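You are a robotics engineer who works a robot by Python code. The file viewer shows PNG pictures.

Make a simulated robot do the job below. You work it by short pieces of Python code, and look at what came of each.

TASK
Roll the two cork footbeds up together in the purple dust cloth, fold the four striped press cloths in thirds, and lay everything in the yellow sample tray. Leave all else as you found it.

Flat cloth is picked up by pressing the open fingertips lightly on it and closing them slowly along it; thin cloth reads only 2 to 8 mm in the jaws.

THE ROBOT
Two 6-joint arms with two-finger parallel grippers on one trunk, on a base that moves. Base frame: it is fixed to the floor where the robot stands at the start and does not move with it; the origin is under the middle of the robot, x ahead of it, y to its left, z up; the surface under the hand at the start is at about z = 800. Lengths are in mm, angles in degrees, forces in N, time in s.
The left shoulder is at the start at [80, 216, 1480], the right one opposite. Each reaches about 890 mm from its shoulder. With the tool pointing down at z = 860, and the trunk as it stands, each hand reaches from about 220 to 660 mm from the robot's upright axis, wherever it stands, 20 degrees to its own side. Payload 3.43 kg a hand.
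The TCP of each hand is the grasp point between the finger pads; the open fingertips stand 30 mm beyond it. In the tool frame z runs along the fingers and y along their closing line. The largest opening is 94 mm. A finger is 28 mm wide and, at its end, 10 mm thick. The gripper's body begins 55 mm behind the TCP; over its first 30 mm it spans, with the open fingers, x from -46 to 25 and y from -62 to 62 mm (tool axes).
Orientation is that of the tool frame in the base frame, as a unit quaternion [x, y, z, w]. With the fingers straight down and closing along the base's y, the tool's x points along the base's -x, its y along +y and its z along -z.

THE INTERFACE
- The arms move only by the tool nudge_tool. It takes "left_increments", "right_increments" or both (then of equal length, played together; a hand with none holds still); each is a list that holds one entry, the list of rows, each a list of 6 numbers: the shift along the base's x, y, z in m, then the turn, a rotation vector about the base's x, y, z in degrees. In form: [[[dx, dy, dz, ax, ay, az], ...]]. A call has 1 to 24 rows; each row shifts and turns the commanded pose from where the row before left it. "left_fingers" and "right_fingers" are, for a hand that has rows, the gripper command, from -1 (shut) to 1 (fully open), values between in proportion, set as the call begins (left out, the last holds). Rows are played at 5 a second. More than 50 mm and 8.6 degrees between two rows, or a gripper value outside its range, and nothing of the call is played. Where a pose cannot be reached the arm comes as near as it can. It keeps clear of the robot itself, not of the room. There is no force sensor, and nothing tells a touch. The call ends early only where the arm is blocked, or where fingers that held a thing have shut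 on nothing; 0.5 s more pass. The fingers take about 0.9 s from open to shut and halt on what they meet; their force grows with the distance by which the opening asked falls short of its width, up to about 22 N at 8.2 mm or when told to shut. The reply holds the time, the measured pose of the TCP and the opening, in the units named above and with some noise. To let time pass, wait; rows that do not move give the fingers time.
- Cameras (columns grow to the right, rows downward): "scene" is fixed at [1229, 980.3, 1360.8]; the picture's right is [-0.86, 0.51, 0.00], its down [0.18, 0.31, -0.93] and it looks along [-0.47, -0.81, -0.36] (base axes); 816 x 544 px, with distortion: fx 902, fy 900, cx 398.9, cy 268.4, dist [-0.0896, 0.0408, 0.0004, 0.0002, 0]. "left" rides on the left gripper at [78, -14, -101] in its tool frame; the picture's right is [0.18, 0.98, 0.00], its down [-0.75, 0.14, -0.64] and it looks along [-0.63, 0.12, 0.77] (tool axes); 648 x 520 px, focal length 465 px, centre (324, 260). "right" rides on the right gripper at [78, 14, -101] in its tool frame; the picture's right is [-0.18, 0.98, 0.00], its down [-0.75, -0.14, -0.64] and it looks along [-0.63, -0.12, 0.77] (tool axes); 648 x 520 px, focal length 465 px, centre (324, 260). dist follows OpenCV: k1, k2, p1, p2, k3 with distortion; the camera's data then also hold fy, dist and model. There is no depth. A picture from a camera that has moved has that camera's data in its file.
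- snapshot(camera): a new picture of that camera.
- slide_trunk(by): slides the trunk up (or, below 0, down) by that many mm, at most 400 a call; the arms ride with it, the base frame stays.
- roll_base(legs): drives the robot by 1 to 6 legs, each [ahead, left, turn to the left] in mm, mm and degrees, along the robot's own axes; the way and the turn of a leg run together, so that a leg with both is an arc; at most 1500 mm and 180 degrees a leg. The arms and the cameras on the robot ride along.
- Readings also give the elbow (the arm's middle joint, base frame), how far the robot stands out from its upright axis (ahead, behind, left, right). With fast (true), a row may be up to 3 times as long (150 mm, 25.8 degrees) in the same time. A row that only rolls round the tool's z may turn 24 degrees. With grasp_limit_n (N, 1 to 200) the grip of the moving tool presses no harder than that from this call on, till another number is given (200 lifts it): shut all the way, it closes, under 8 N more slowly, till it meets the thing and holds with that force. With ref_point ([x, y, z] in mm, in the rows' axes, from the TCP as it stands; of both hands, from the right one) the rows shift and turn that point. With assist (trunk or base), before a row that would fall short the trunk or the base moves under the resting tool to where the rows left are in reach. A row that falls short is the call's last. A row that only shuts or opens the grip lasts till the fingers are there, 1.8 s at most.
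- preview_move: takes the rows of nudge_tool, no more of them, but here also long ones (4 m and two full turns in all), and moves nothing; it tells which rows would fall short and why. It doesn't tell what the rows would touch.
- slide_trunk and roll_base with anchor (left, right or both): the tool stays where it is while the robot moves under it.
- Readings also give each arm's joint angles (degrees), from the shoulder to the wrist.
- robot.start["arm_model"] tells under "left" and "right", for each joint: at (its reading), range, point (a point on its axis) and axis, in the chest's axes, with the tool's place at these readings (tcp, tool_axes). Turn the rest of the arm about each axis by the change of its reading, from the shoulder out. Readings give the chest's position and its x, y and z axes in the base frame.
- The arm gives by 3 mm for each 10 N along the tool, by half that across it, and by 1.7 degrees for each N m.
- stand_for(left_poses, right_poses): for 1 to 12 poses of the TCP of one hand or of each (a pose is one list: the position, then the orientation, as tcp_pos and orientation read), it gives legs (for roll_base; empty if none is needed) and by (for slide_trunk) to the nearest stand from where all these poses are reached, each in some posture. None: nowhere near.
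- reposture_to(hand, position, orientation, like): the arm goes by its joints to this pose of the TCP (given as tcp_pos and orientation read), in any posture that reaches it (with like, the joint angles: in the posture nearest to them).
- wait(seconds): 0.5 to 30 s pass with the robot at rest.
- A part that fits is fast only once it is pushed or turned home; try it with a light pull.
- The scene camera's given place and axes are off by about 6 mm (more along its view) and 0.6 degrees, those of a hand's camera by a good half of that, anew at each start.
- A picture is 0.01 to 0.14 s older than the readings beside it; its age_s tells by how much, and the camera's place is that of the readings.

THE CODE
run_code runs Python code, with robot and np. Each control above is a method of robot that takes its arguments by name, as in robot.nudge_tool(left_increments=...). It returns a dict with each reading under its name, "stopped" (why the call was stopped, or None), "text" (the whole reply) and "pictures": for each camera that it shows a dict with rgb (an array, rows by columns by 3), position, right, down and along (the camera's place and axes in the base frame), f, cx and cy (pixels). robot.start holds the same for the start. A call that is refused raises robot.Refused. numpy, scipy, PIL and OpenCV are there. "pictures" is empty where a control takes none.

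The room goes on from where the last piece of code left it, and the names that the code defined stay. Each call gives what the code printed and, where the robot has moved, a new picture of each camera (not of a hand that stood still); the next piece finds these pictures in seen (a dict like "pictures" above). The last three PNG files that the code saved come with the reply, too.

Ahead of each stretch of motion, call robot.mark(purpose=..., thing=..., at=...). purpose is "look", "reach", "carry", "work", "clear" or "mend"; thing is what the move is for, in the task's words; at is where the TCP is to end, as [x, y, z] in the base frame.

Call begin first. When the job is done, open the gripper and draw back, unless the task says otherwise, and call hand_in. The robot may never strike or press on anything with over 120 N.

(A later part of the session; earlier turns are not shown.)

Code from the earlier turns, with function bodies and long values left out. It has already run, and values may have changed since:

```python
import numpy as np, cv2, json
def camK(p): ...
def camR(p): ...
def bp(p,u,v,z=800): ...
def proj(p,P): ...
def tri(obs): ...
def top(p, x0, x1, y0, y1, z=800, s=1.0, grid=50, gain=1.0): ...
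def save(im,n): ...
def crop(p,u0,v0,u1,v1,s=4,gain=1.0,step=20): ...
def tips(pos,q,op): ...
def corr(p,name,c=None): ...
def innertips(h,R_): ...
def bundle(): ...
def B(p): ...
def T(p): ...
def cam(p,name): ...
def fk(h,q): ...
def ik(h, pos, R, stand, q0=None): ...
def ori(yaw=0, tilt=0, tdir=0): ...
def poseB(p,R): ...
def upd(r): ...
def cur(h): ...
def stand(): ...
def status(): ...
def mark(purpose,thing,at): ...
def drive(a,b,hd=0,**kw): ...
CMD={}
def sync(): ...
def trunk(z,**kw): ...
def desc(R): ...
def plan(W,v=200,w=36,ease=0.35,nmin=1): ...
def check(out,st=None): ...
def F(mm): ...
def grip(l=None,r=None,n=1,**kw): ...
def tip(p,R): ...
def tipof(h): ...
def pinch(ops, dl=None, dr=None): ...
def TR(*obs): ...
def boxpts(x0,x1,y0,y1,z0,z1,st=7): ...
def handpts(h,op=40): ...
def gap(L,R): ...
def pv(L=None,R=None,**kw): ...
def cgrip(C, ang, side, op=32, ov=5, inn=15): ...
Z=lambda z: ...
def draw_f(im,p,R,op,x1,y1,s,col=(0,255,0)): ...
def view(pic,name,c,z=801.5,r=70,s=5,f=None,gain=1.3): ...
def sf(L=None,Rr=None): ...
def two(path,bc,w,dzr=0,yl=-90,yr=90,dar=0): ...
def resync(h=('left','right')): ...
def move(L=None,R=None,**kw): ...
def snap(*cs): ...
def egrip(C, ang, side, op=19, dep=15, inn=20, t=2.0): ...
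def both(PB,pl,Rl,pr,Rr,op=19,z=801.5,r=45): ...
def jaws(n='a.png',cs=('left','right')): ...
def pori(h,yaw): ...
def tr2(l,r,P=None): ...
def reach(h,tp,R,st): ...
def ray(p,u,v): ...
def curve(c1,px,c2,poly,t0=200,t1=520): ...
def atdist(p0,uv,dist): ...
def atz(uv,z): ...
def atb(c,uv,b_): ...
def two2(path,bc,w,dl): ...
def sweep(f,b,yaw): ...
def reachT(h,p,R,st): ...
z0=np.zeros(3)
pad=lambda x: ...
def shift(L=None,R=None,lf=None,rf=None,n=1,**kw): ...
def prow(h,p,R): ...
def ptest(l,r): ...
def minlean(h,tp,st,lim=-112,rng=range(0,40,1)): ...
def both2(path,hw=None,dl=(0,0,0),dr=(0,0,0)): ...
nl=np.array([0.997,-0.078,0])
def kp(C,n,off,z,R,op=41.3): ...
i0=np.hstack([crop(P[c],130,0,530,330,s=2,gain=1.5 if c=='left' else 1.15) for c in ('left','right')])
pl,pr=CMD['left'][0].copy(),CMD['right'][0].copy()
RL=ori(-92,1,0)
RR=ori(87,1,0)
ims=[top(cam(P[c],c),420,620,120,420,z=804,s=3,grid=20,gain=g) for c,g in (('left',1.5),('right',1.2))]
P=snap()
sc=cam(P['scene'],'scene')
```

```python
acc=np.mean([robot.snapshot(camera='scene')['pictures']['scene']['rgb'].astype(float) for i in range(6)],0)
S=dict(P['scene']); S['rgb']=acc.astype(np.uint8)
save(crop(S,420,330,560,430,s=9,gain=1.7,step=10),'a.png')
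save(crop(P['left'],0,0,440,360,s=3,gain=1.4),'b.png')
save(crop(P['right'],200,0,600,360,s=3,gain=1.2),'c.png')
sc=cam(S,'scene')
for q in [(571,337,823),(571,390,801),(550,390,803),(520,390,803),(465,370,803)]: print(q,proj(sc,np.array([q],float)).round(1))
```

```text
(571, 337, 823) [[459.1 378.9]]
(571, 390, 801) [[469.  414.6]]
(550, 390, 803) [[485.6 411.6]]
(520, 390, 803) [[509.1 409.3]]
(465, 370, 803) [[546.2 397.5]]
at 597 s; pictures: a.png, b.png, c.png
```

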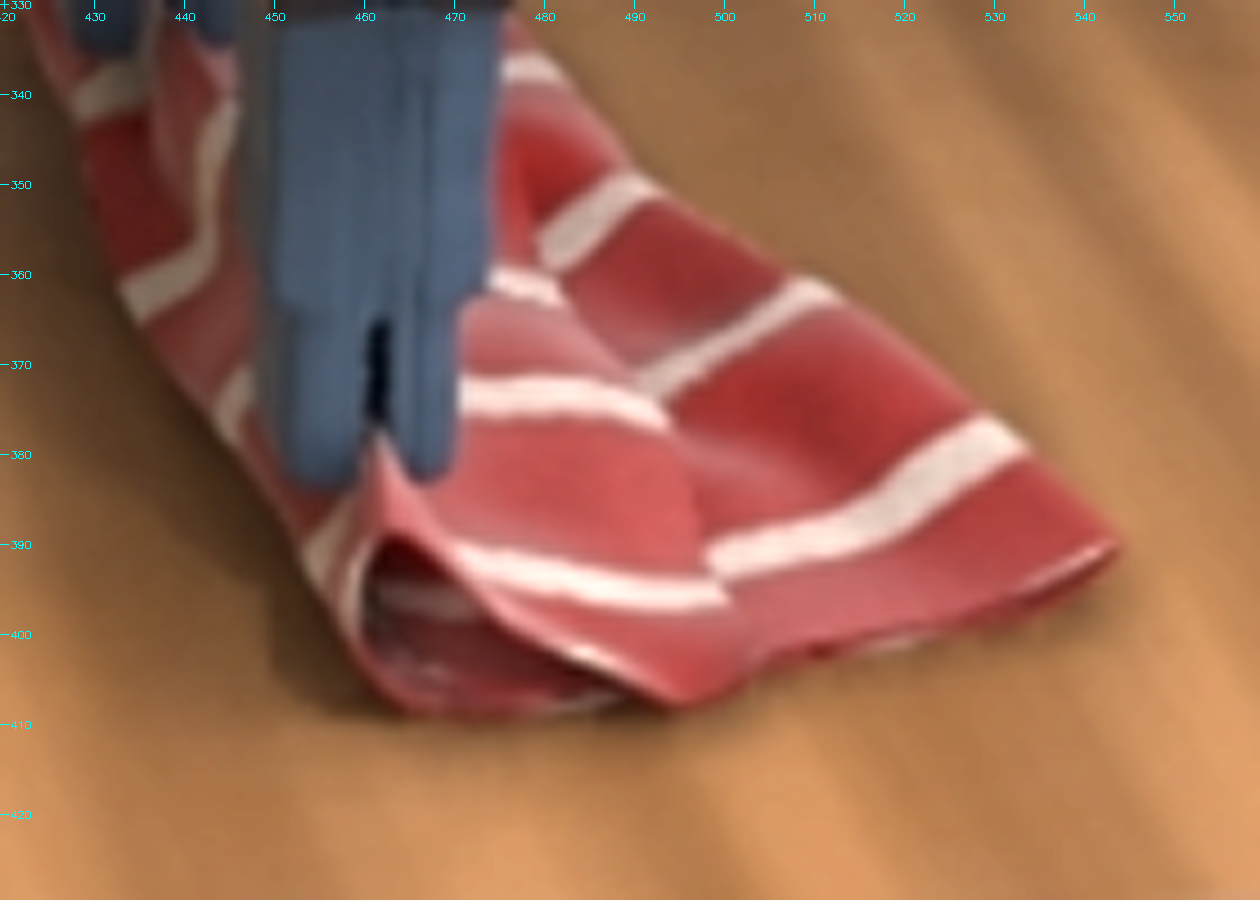

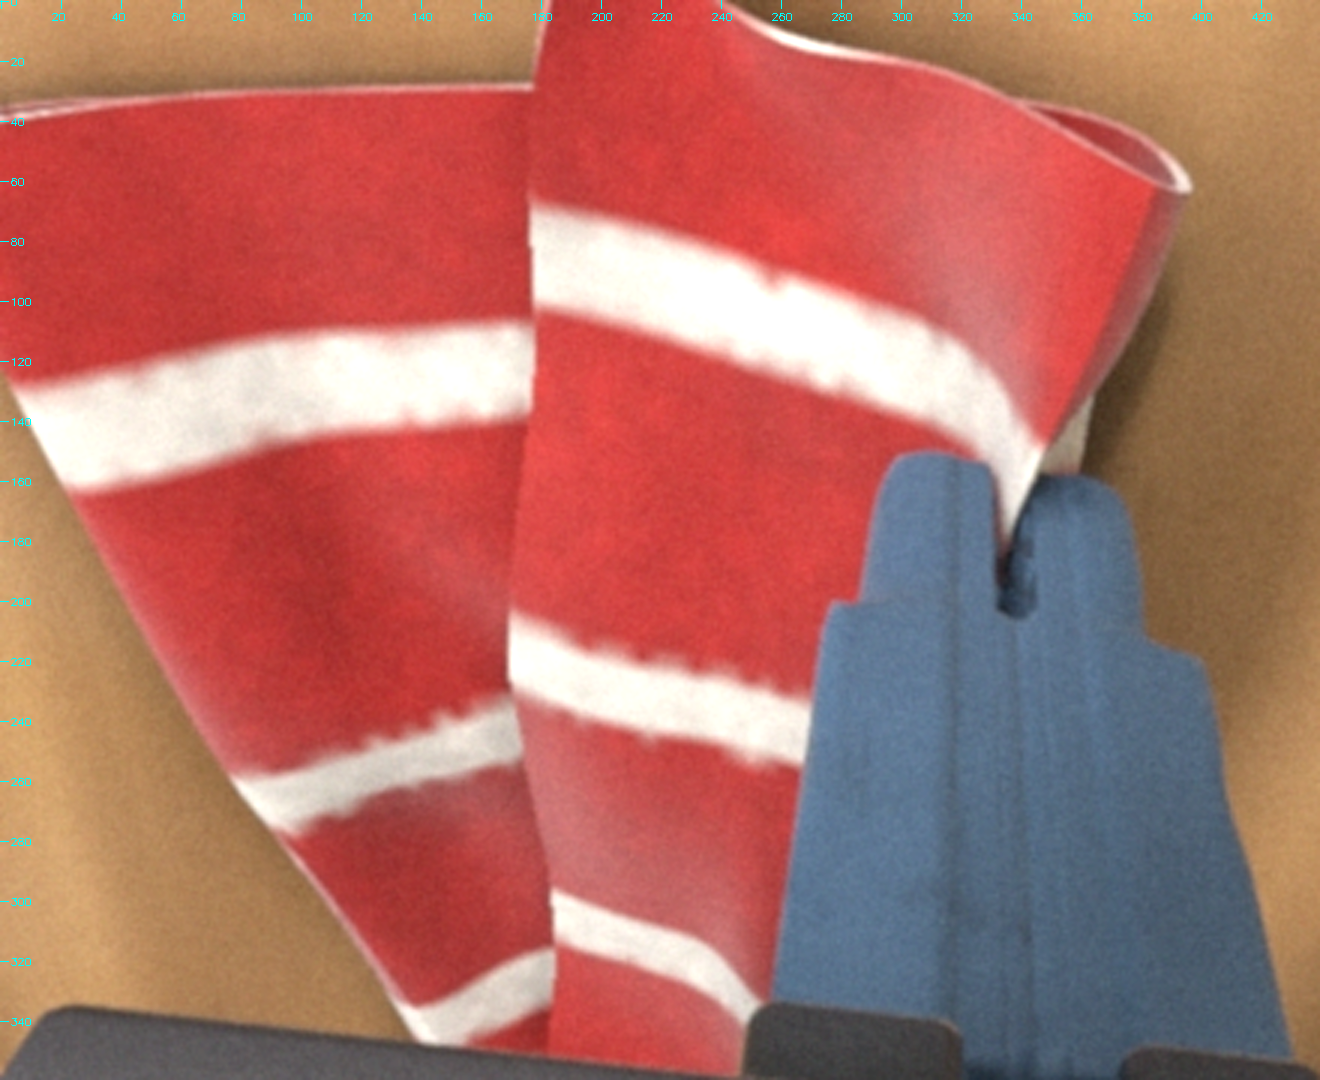

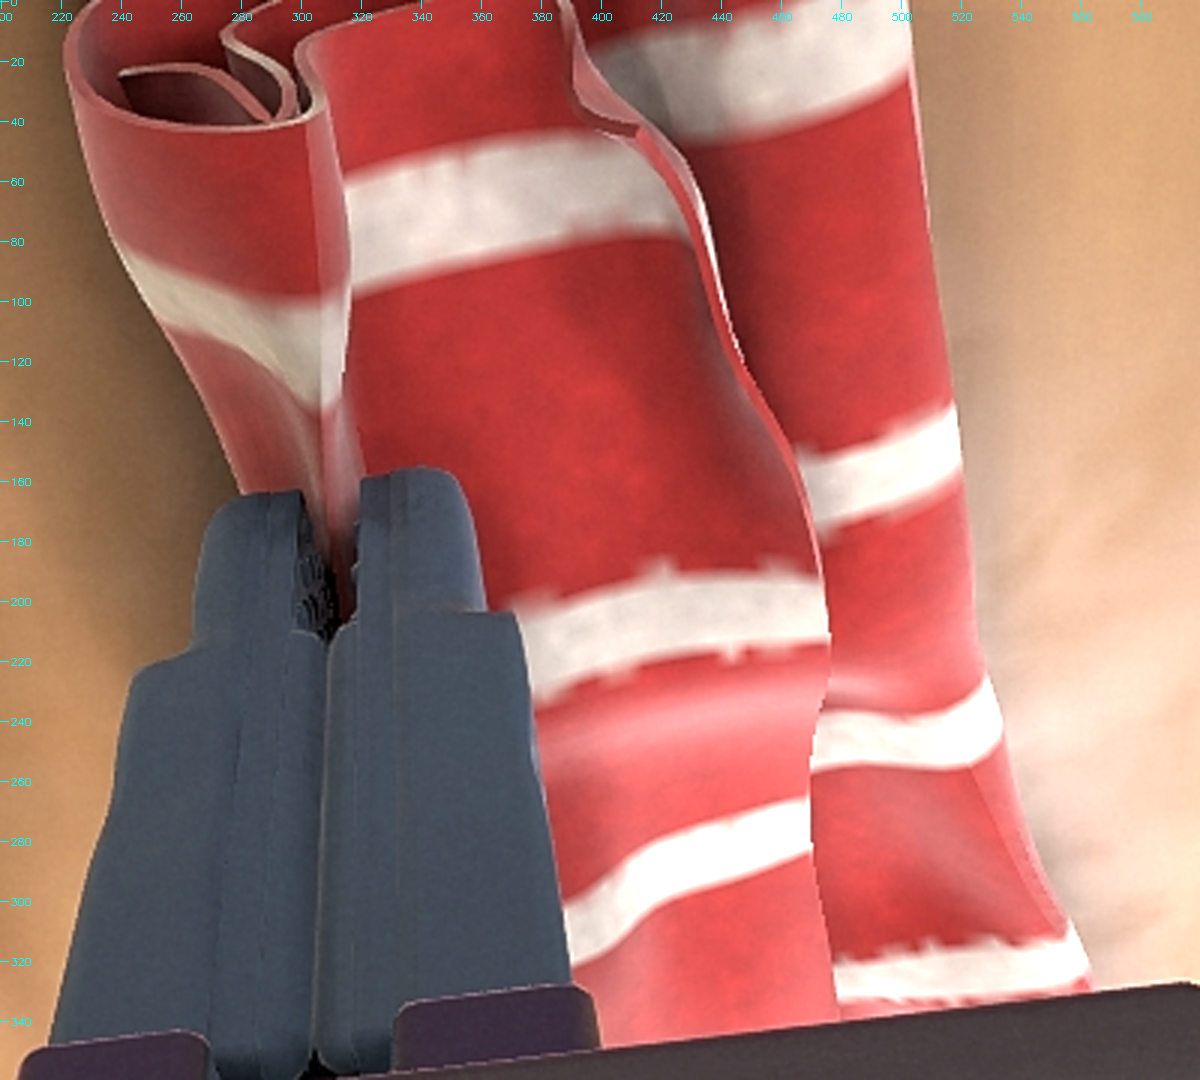

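```python
for uv,z in [((544,390),804),((497,407),805),((470,407),803),((466,404),805),((464,403),808),((459,400),812),((462,383),823),((509,361),804),((490,349),804),((529,376),804)]:
    print(uv,z,np.round(bp(sc,*uv,z),1) if True else '')
lc=cam(P['left'],'left')
for uv,z in [((0,37),804),((175,28),804),((3,128),804),((78,258),804),((135,336),804),((178,70),808),((183,300),808)]:
    print(uv,z,np.round(bp(lc,*uv,z),1))
save(np.hstack([view(P,'left',(520,330),z=804,r=90,s=4,gain=1.3),view(P,'right',(530,200),z=804,r=90,s=4,gain=1.1)]),'a.png')
```

```text
(544, 390) 804 [462.  352.2 804. ]
(497, 407) 805 [534.1 385.  805. ]
(470, 407) 803 [566.  375.3 803. ]
(466, 404) 805 [570.  370.5 805. ]
(464, 403) 808 [573.2 372.8 808. ]
(459, 400) 812 [579.3 371.2 812. ]
(462, 383) 823 [570.1 348.5 823. ]
(509, 361) 804 [482.2 263.8 804. ]
(490, 349) 804 [497.7 222.6 804. ]
(529, 376) 804 [469.  311.4 804. ]
(0, 37) 804 [472.8 365.4 804. ]
(175, 28) 804 [522.3 375.  804. ]
(3, 128) 804 [465.8 336.8 804. ]
(78, 258) 804 [479.5 283.7 804. ]
(135, 336) 804 [496.7 238.7 804. ]
(178, 70) 808 [523.5 364.7 808. ]
(183, 300) 808 [520.7 269.5 808. ]
at 597 s; pictures: a.png
```

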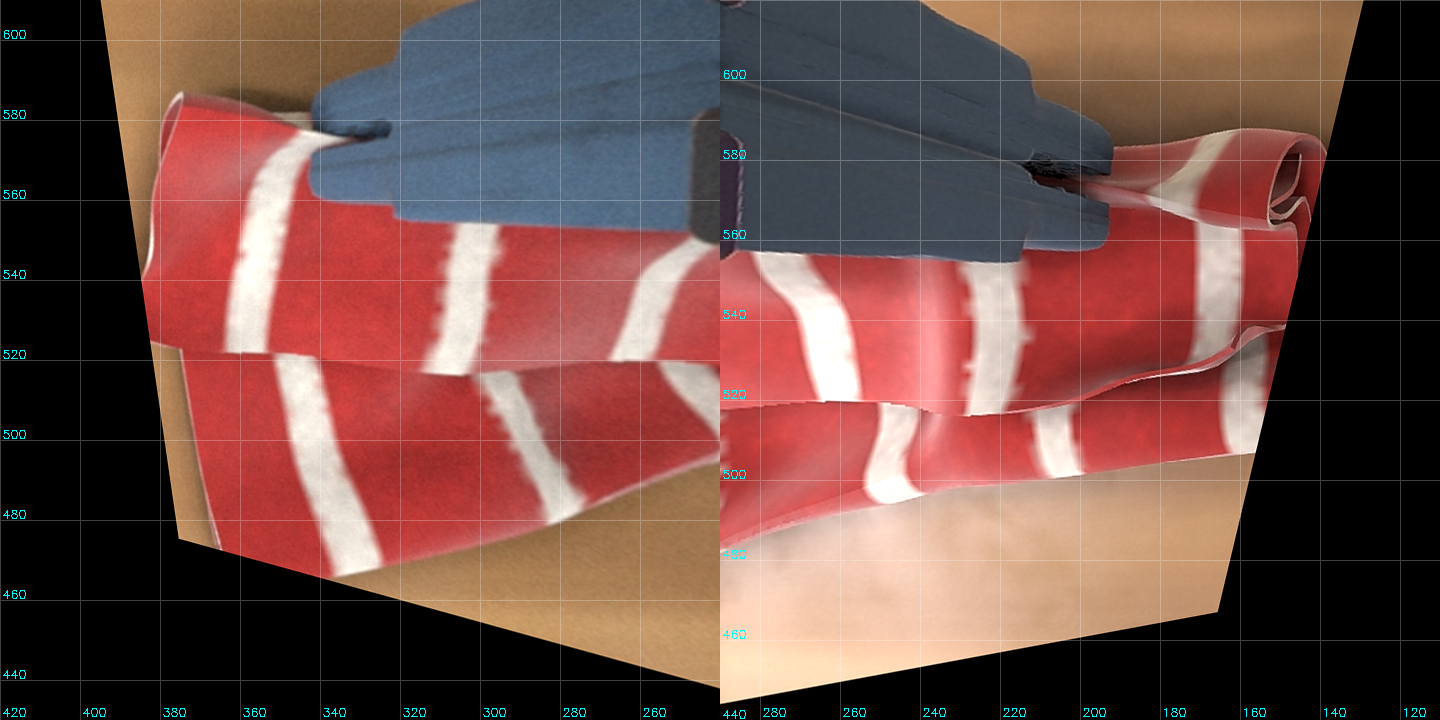

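```python
mark('mend','red press cloth',(584,337,832))
pl,Rl=cur('left'); pr,Rr=cur('right')
RL=ori(-90,1.2,180)
move(L=[((580,337,841),ori(-91,0.5,180)),((584,337,831.6),RL)],R=[((570,197.5,848),Rr),((570,199,843),Rr)],v=60,nmin=3)
for op in (10,20,30):
    grip(l=F(op),n=2)
status()
P=snap(); S=P['scene']
save(crop(S,420,330,560,430,s=9,gain=1.7,step=10),'a.png')
save(np.hstack([np.clip(P['left']['rgb']*1.4,0,255).astype(np.uint8),P['right']['rgb']]),'b.png')
save(np.hstack([view(P,'left',(540,330),z=804,r=90,s=4,gain=1.3),view(P,'right',(540,200),z=804,r=90,s=4,gain=1.1)]),'c.png')
```

```text
left at [583.  336.7 833.1] err [-1.  -0.3  1.5] (-90.0, 1.2, 167) open 2.2
right at [569.1 198.8 844.9] err [-0.9 -0.2  1.9] (87.1, 0.0, 0) open 4.7
open 9.7 4.7
open 19.4 4.7
open 29.5 4.7
left [583.5 336.5 832.4] (-90.0, 1.6, 166) open 29.5 q [7.1, -5.5, 0.0, 107.0, -0.6, -103.0, -97.1]
right [569.6 198.9 844.8] (87.1, 0.0, 0) open 4.7 q [-48.2, 15.0, 0.0, 84.5, 0.0, -99.5, -38.9]
stand [ 190.4   80.5    0.2 1374.6] clock 601.3
at 602 s; pictures: scene, right, left, a.png, b.png, c.png
```

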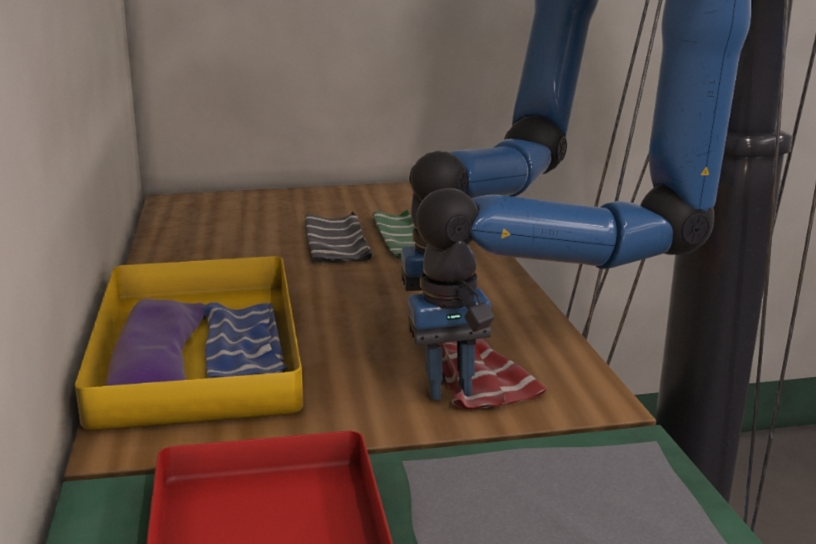

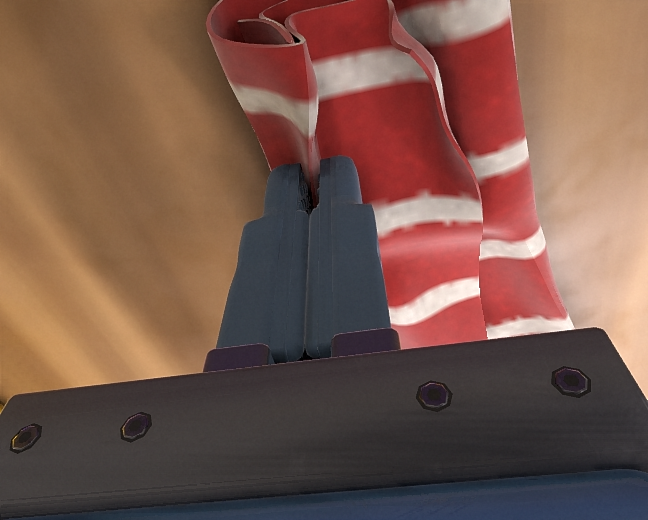

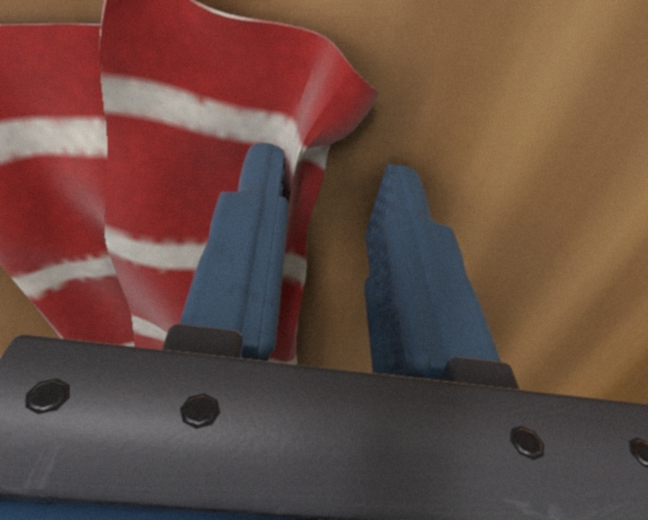

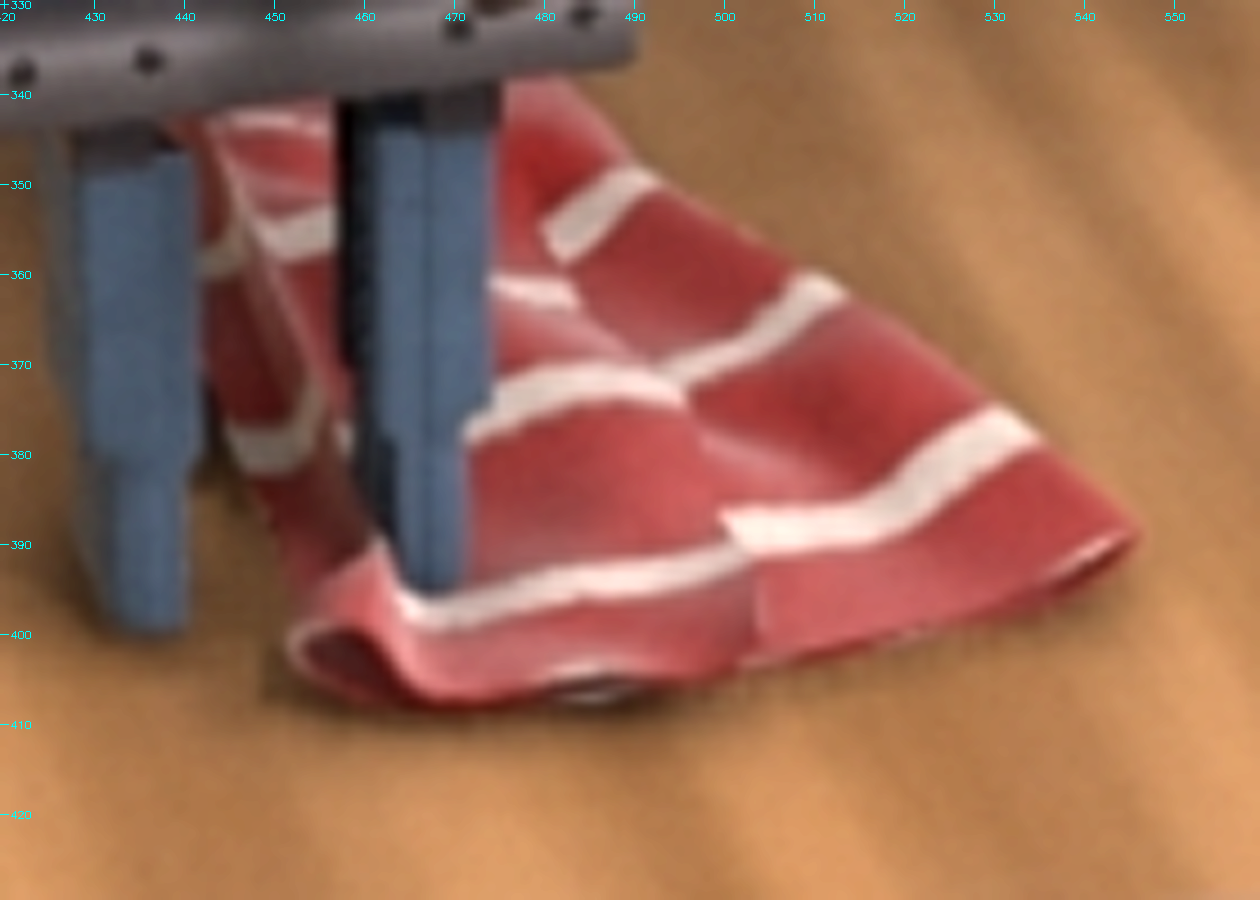

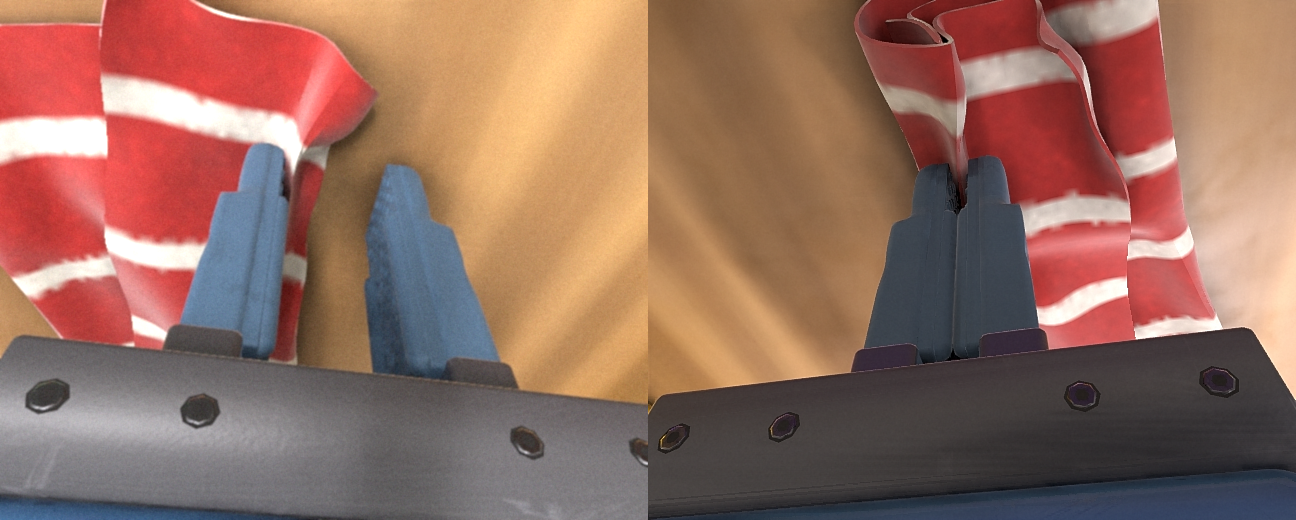

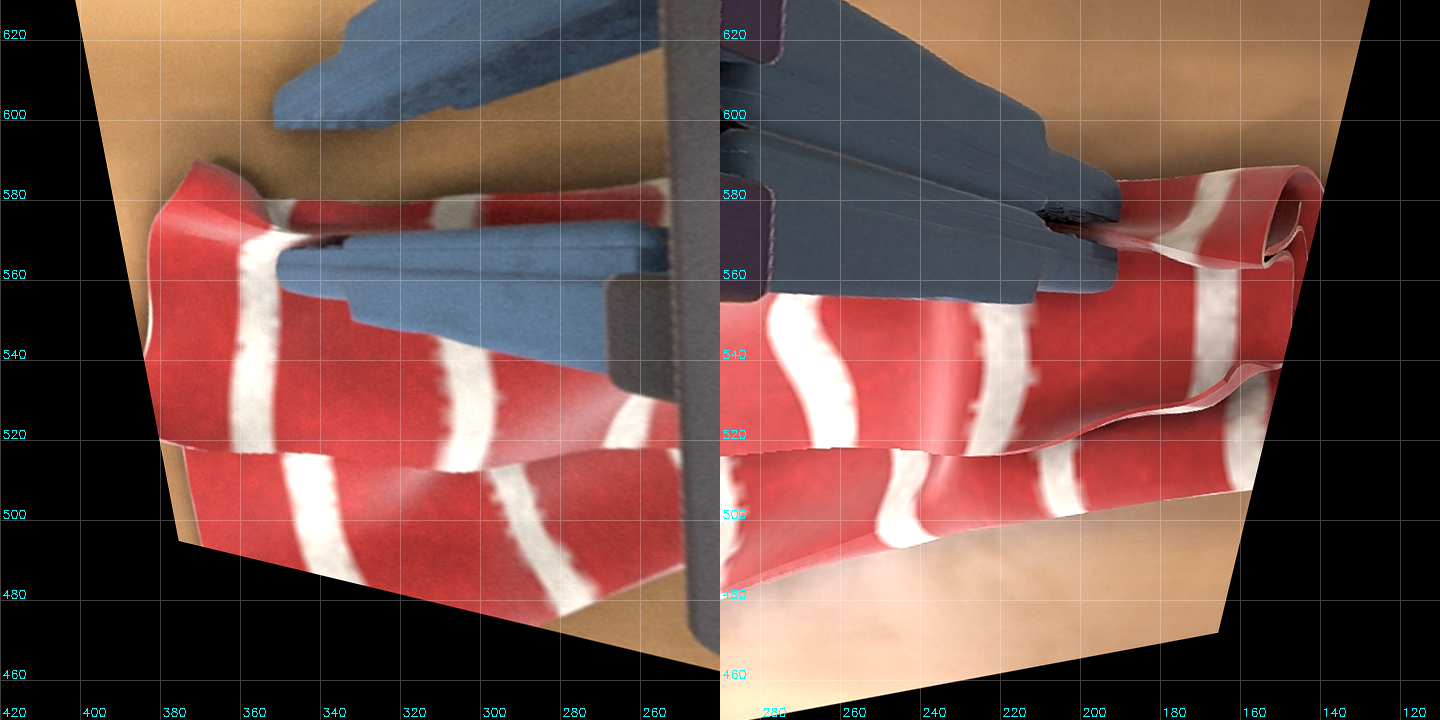

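```python
move(L=[((582,337,841),RL),((572,337,850),RL),((552,337,851),RL)],lf=F(41.5),v=70,nmin=4)
status()
P=snap(); S=P['scene']
save(crop(S,420,330,560,430,s=9,gain=1.7,step=10),'a.png')
save(np.clip(P['left']['rgb']*1.4,0,255).astype(np.uint8),'b.png')
save(view(P,'left',(550,330),z=804,r=80,s=6,gain=1.3),'c.png')
```

```text
left at [551.8 336.9 851.2] err [-0.2 -0.1  0.2] (-90.0, 1.6, 166) open 41.4
left [551.8 336.9 851.2] (-90.0, 1.6, 166) open 41.4 q [7.9, -10.1, 0.0, 114.8, -0.6, -106.2, -98.0]
right [569.7 198.9 844.7] (87.1, 0.0, 0) open 4.7 q [-48.2, 15.0, 0.0, 84.5, 0.0, -99.5, -38.9]
stand [ 190.6   80.5    0.2 1374.6] clock 603.0
at 603 s; pictures: scene, left, a.png, b.png, c.png
```

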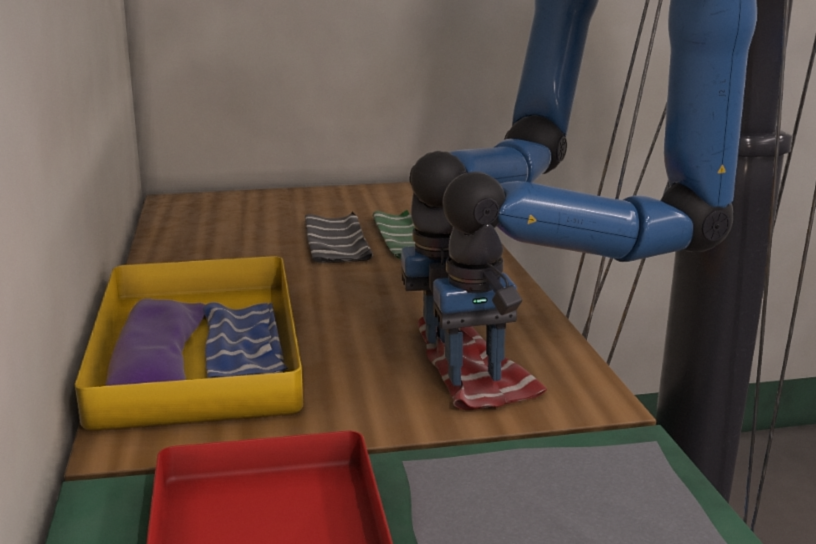

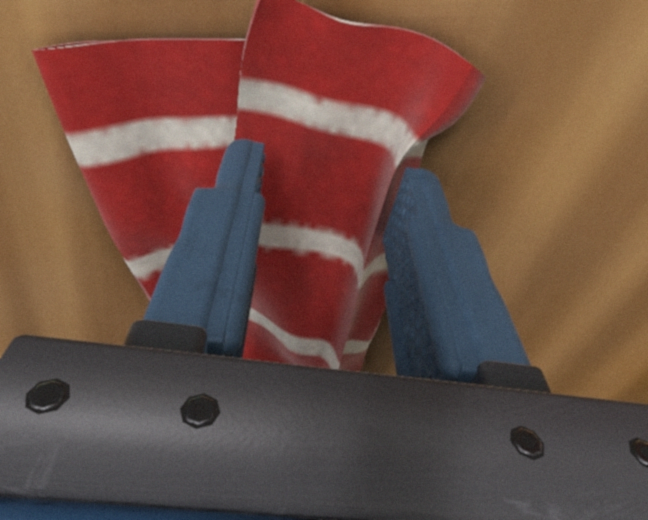

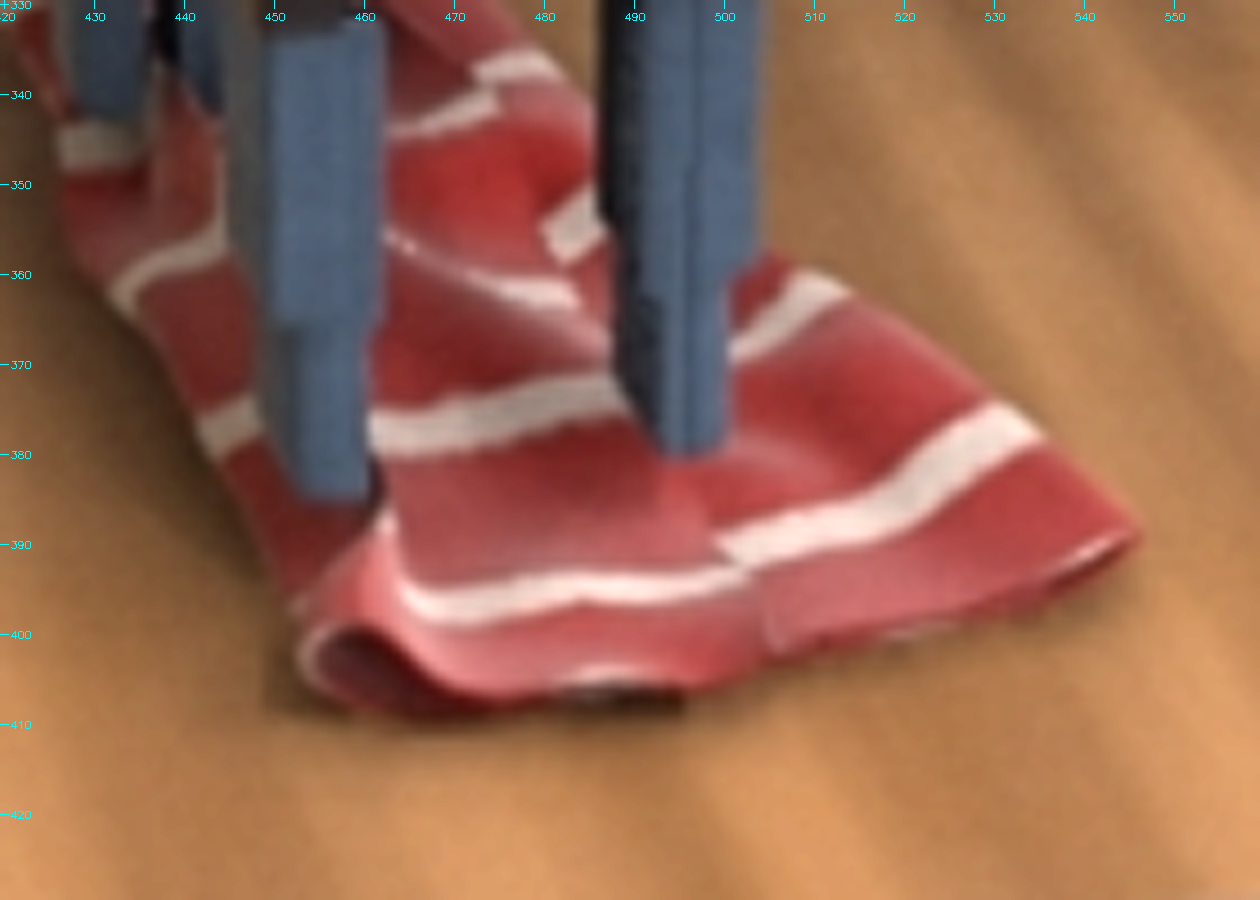

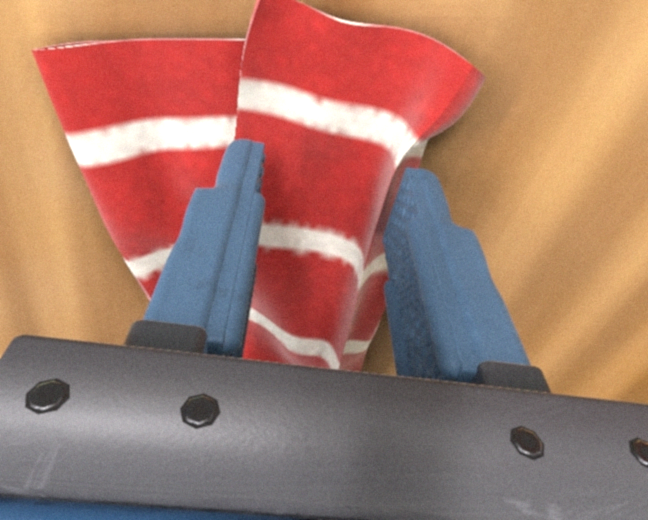

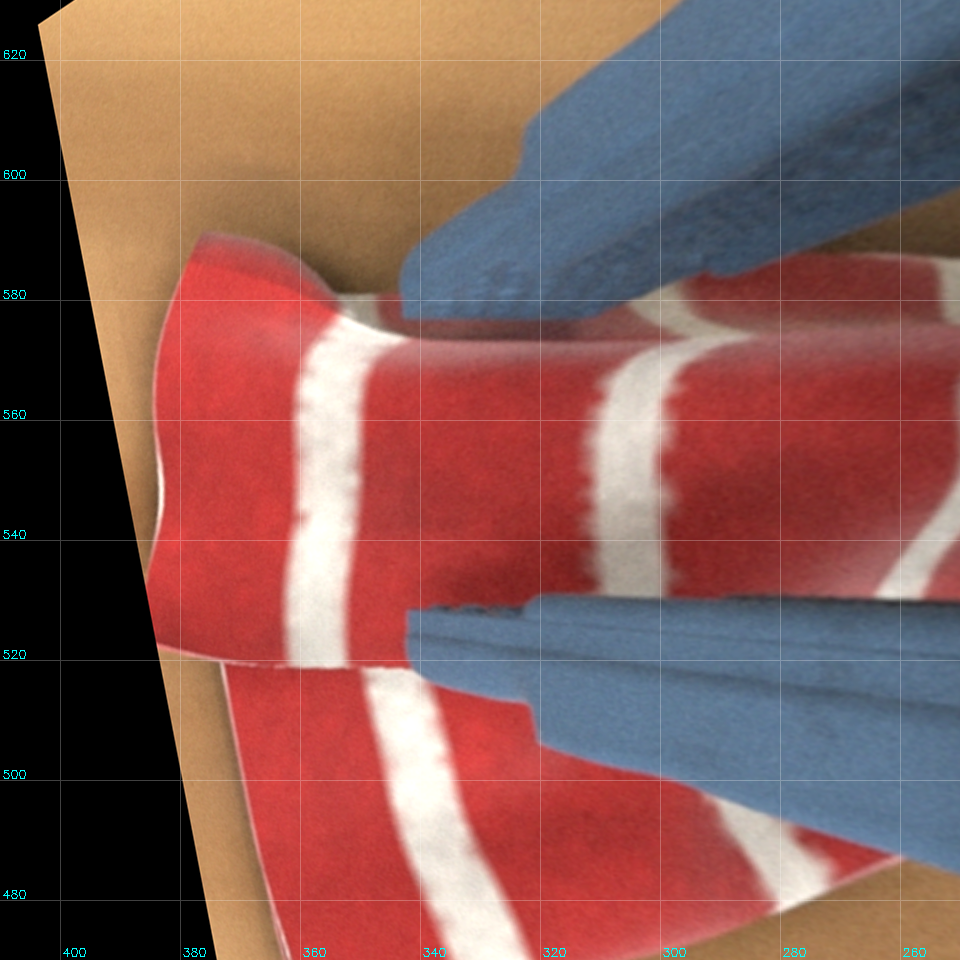

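```python
move(L=[((540,337,850),RL),((539,337,843),RL),((554,337,836),RL),((564,337,832.5),RL),((564,337,830.6),RL)],v=60,nmin=5)
status()
P=snap(); S=P['scene']
save(crop(S,420,330,560,430,s=9,gain=1.7,step=10),'a.png')
save(view(P,'left',(550,330),z=804,r=80,s=6,gain=1.3),'c.png')
```

```text
left at [563.2 336.5 832.7] err [-0.8 -0.5  2.1] (-90.0, 1.7, 161) open 41.4
left [563.2 336.5 832.7] (-90.0, 1.7, 161) open 41.4 q [7.5, -8.5, 0.0, 109.9, -0.7, -103.0, -97.5]
right [569.  198.8 845. ] (87.1, 0.2, 98) open 4.7 q [-48.2, 15.0, 0.0, 84.5, 0.0, -99.4, -38.9]
stand [ 189.4   80.2    0.2 1374.7] clock 604.5
at 605 s; pictures: scene, left, a.png, c.png
```

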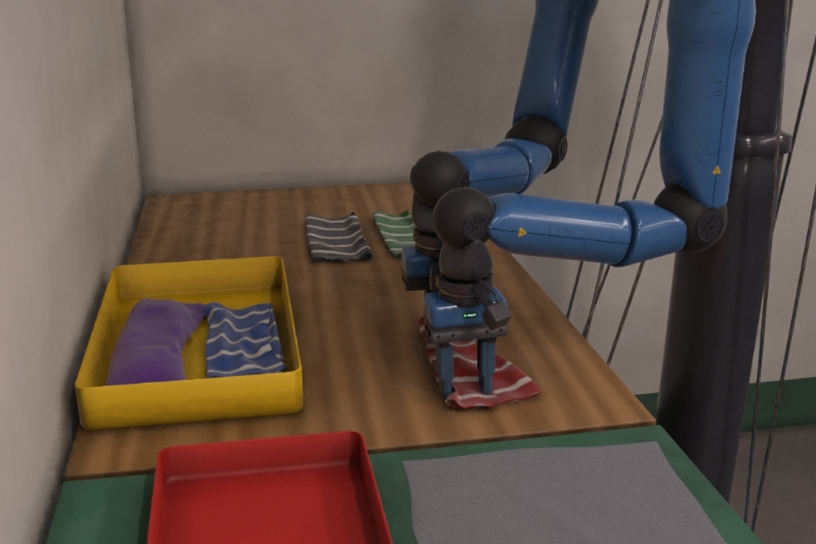

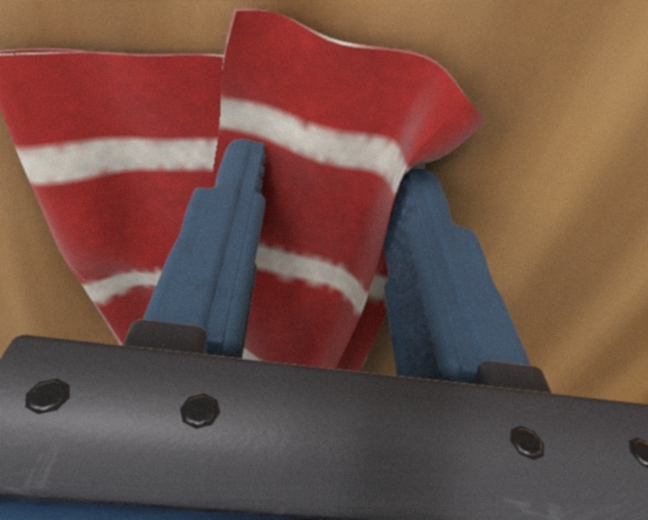

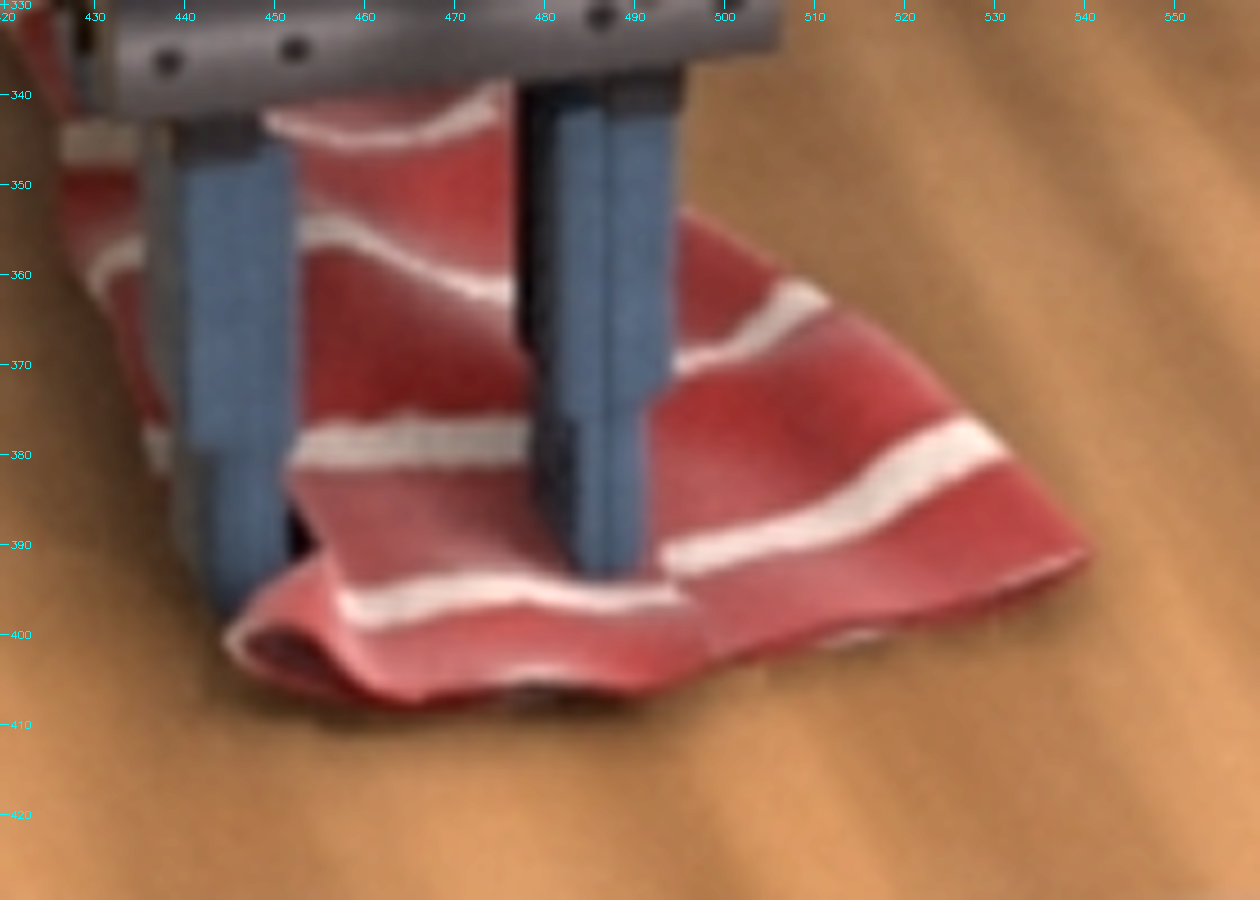

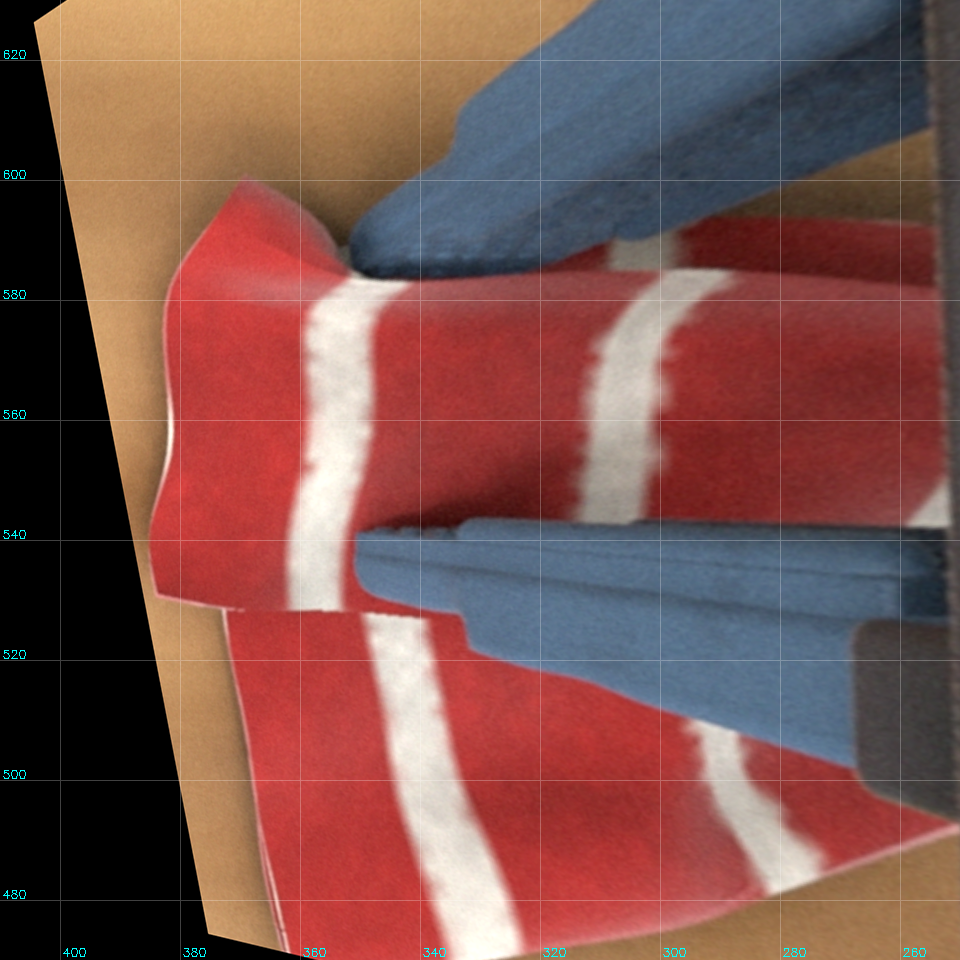

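```python
move(L=[((564,337,830.4),ori(-90,0.7,180))],v=30)
pinch([41.5,32,23,14],dl=(-1,0,0))
P=snap(); S=P['scene']
save(crop(S,420,330,560,430,s=9,gain=1.7,step=10),'a.png')
save(crop(P['left'],120,0,520,360,s=3,gain=1.4),'b.png'); status()
```

```text
left at [563.  336.5 832.6] err [-1.  -0.5  2.2] (-90.0, 1.3, 155) open 41.4
open 31.3 4.7; open 21.2 4.7; open 13.0 4.7; 
left [551.5 336.6 832.9] (-90.2, 0.9, 159) open 13.0 q [8.1, -10.8, 0.0, 112.2, -0.4, -102.2, -98.1]
right [569.6 198.7 844.7] (87.1, 0.2, 98) open 4.7 q [-48.2, 15.0, 0.0, 84.5, 0.0, -99.4, -38.9]
stand [ 190.4   80.     0.2 1374.6] clock 607.4
at 607 s; pictures: scene, left, a.png, b.png
```

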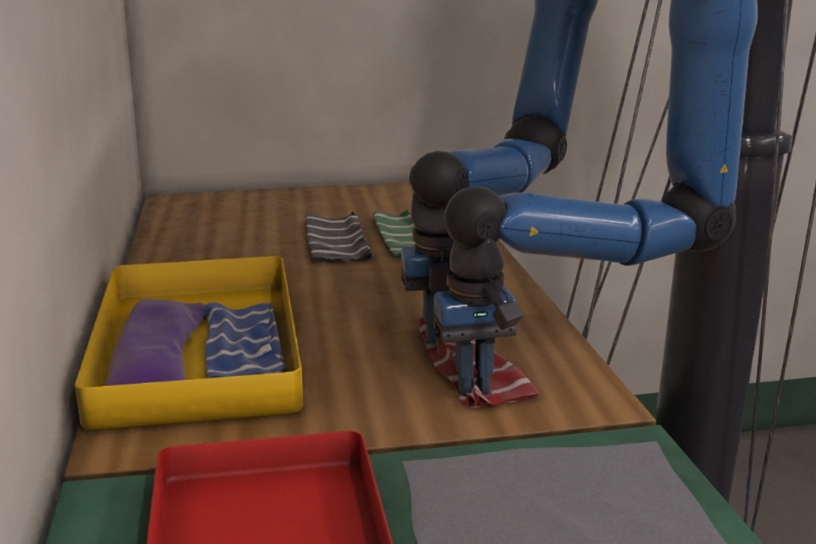

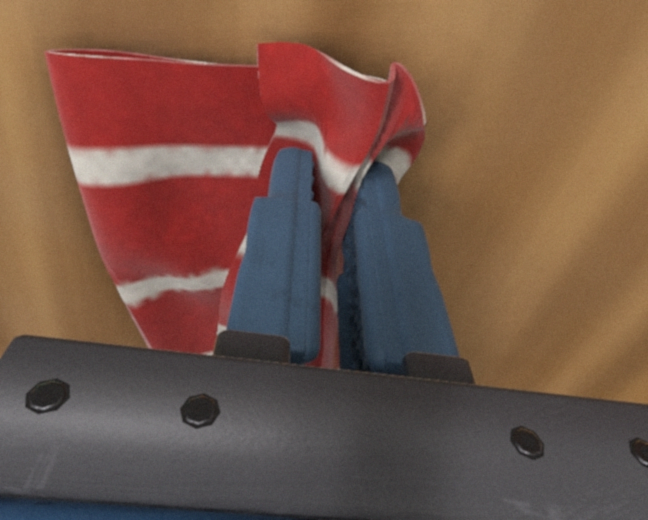

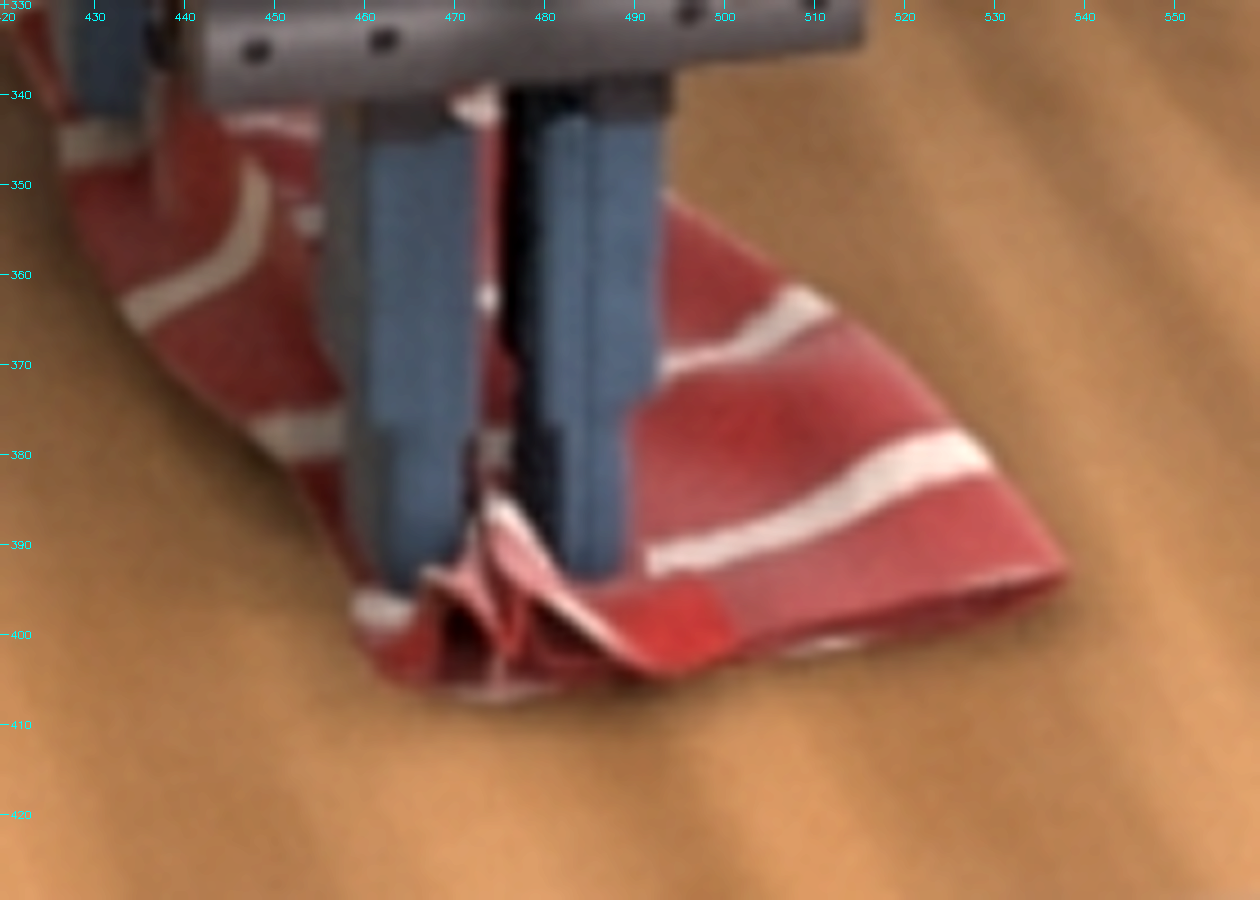

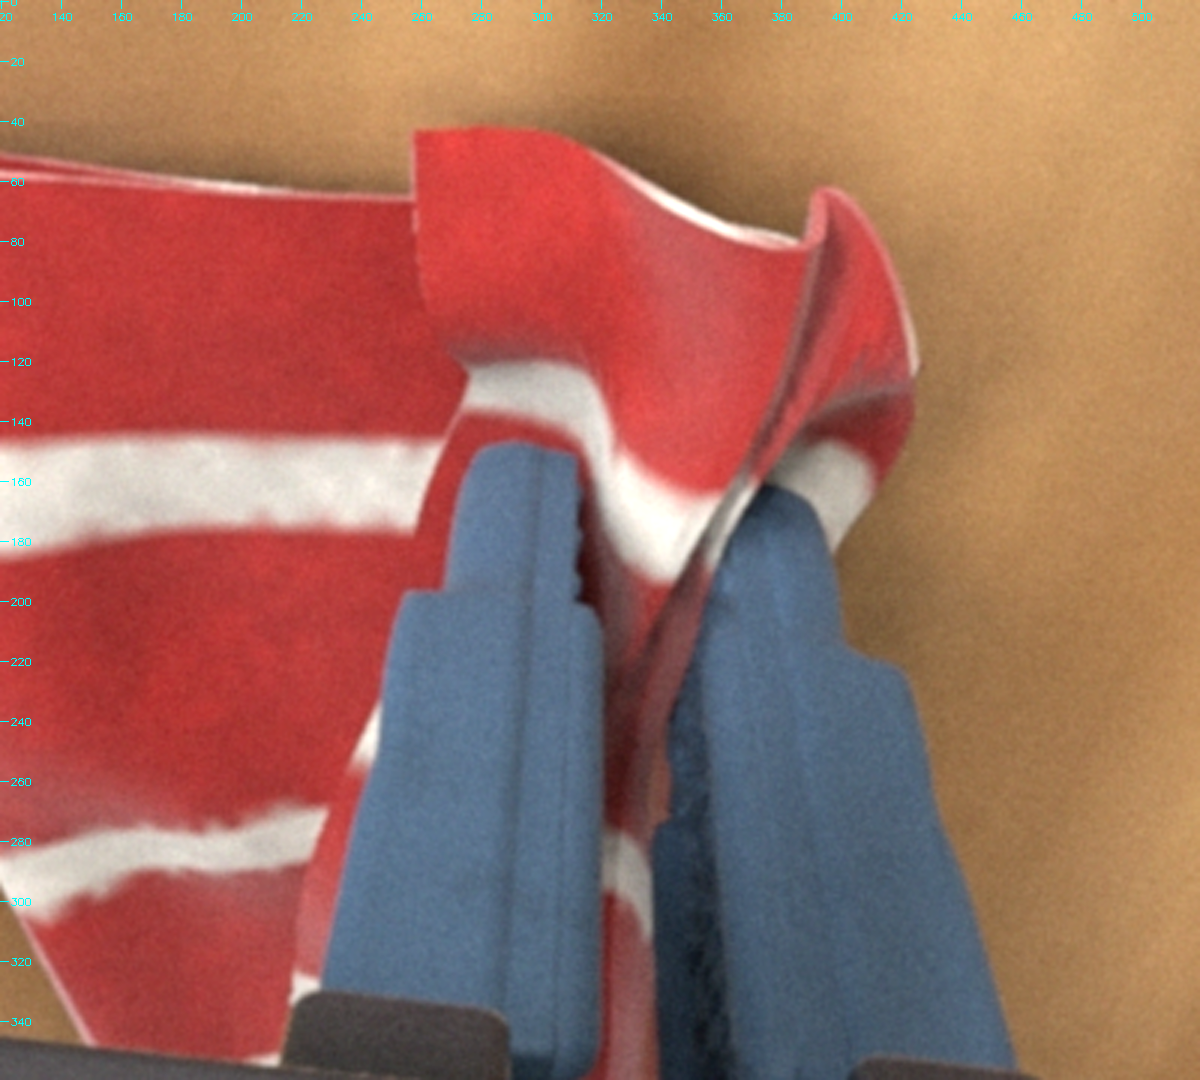

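```python
pinch([14,0],dl=(-1,0,0))
grip(l=-1,n=2)
P=snap(); S=P['scene']
save(crop(S,420,330,560,430,s=9,gain=1.7,step=10),'a.png')
save(crop(P['left'],120,0,520,360,s=3,gain=1.4),'b.png'); status()
```

```text
open 6.8 4.7; 
open 6.8 4.7
left [545.1 336.6 833.1] (-90.2, 0.7, 145) open 6.8 q [8.2, -12.0, 0.0, 113.3, -0.4, -101.7, -98.3]
right [569.5 198.8 844.8] (87.1, 0.2, 98) open 4.7 q [-48.2, 15.0, 0.0, 84.5, 0.0, -99.4, -38.9]
stand [ 190.3   80.2    0.2 1374.6] clock 608.8
at 609 s; pictures: scene, left, a.png, b.png
```

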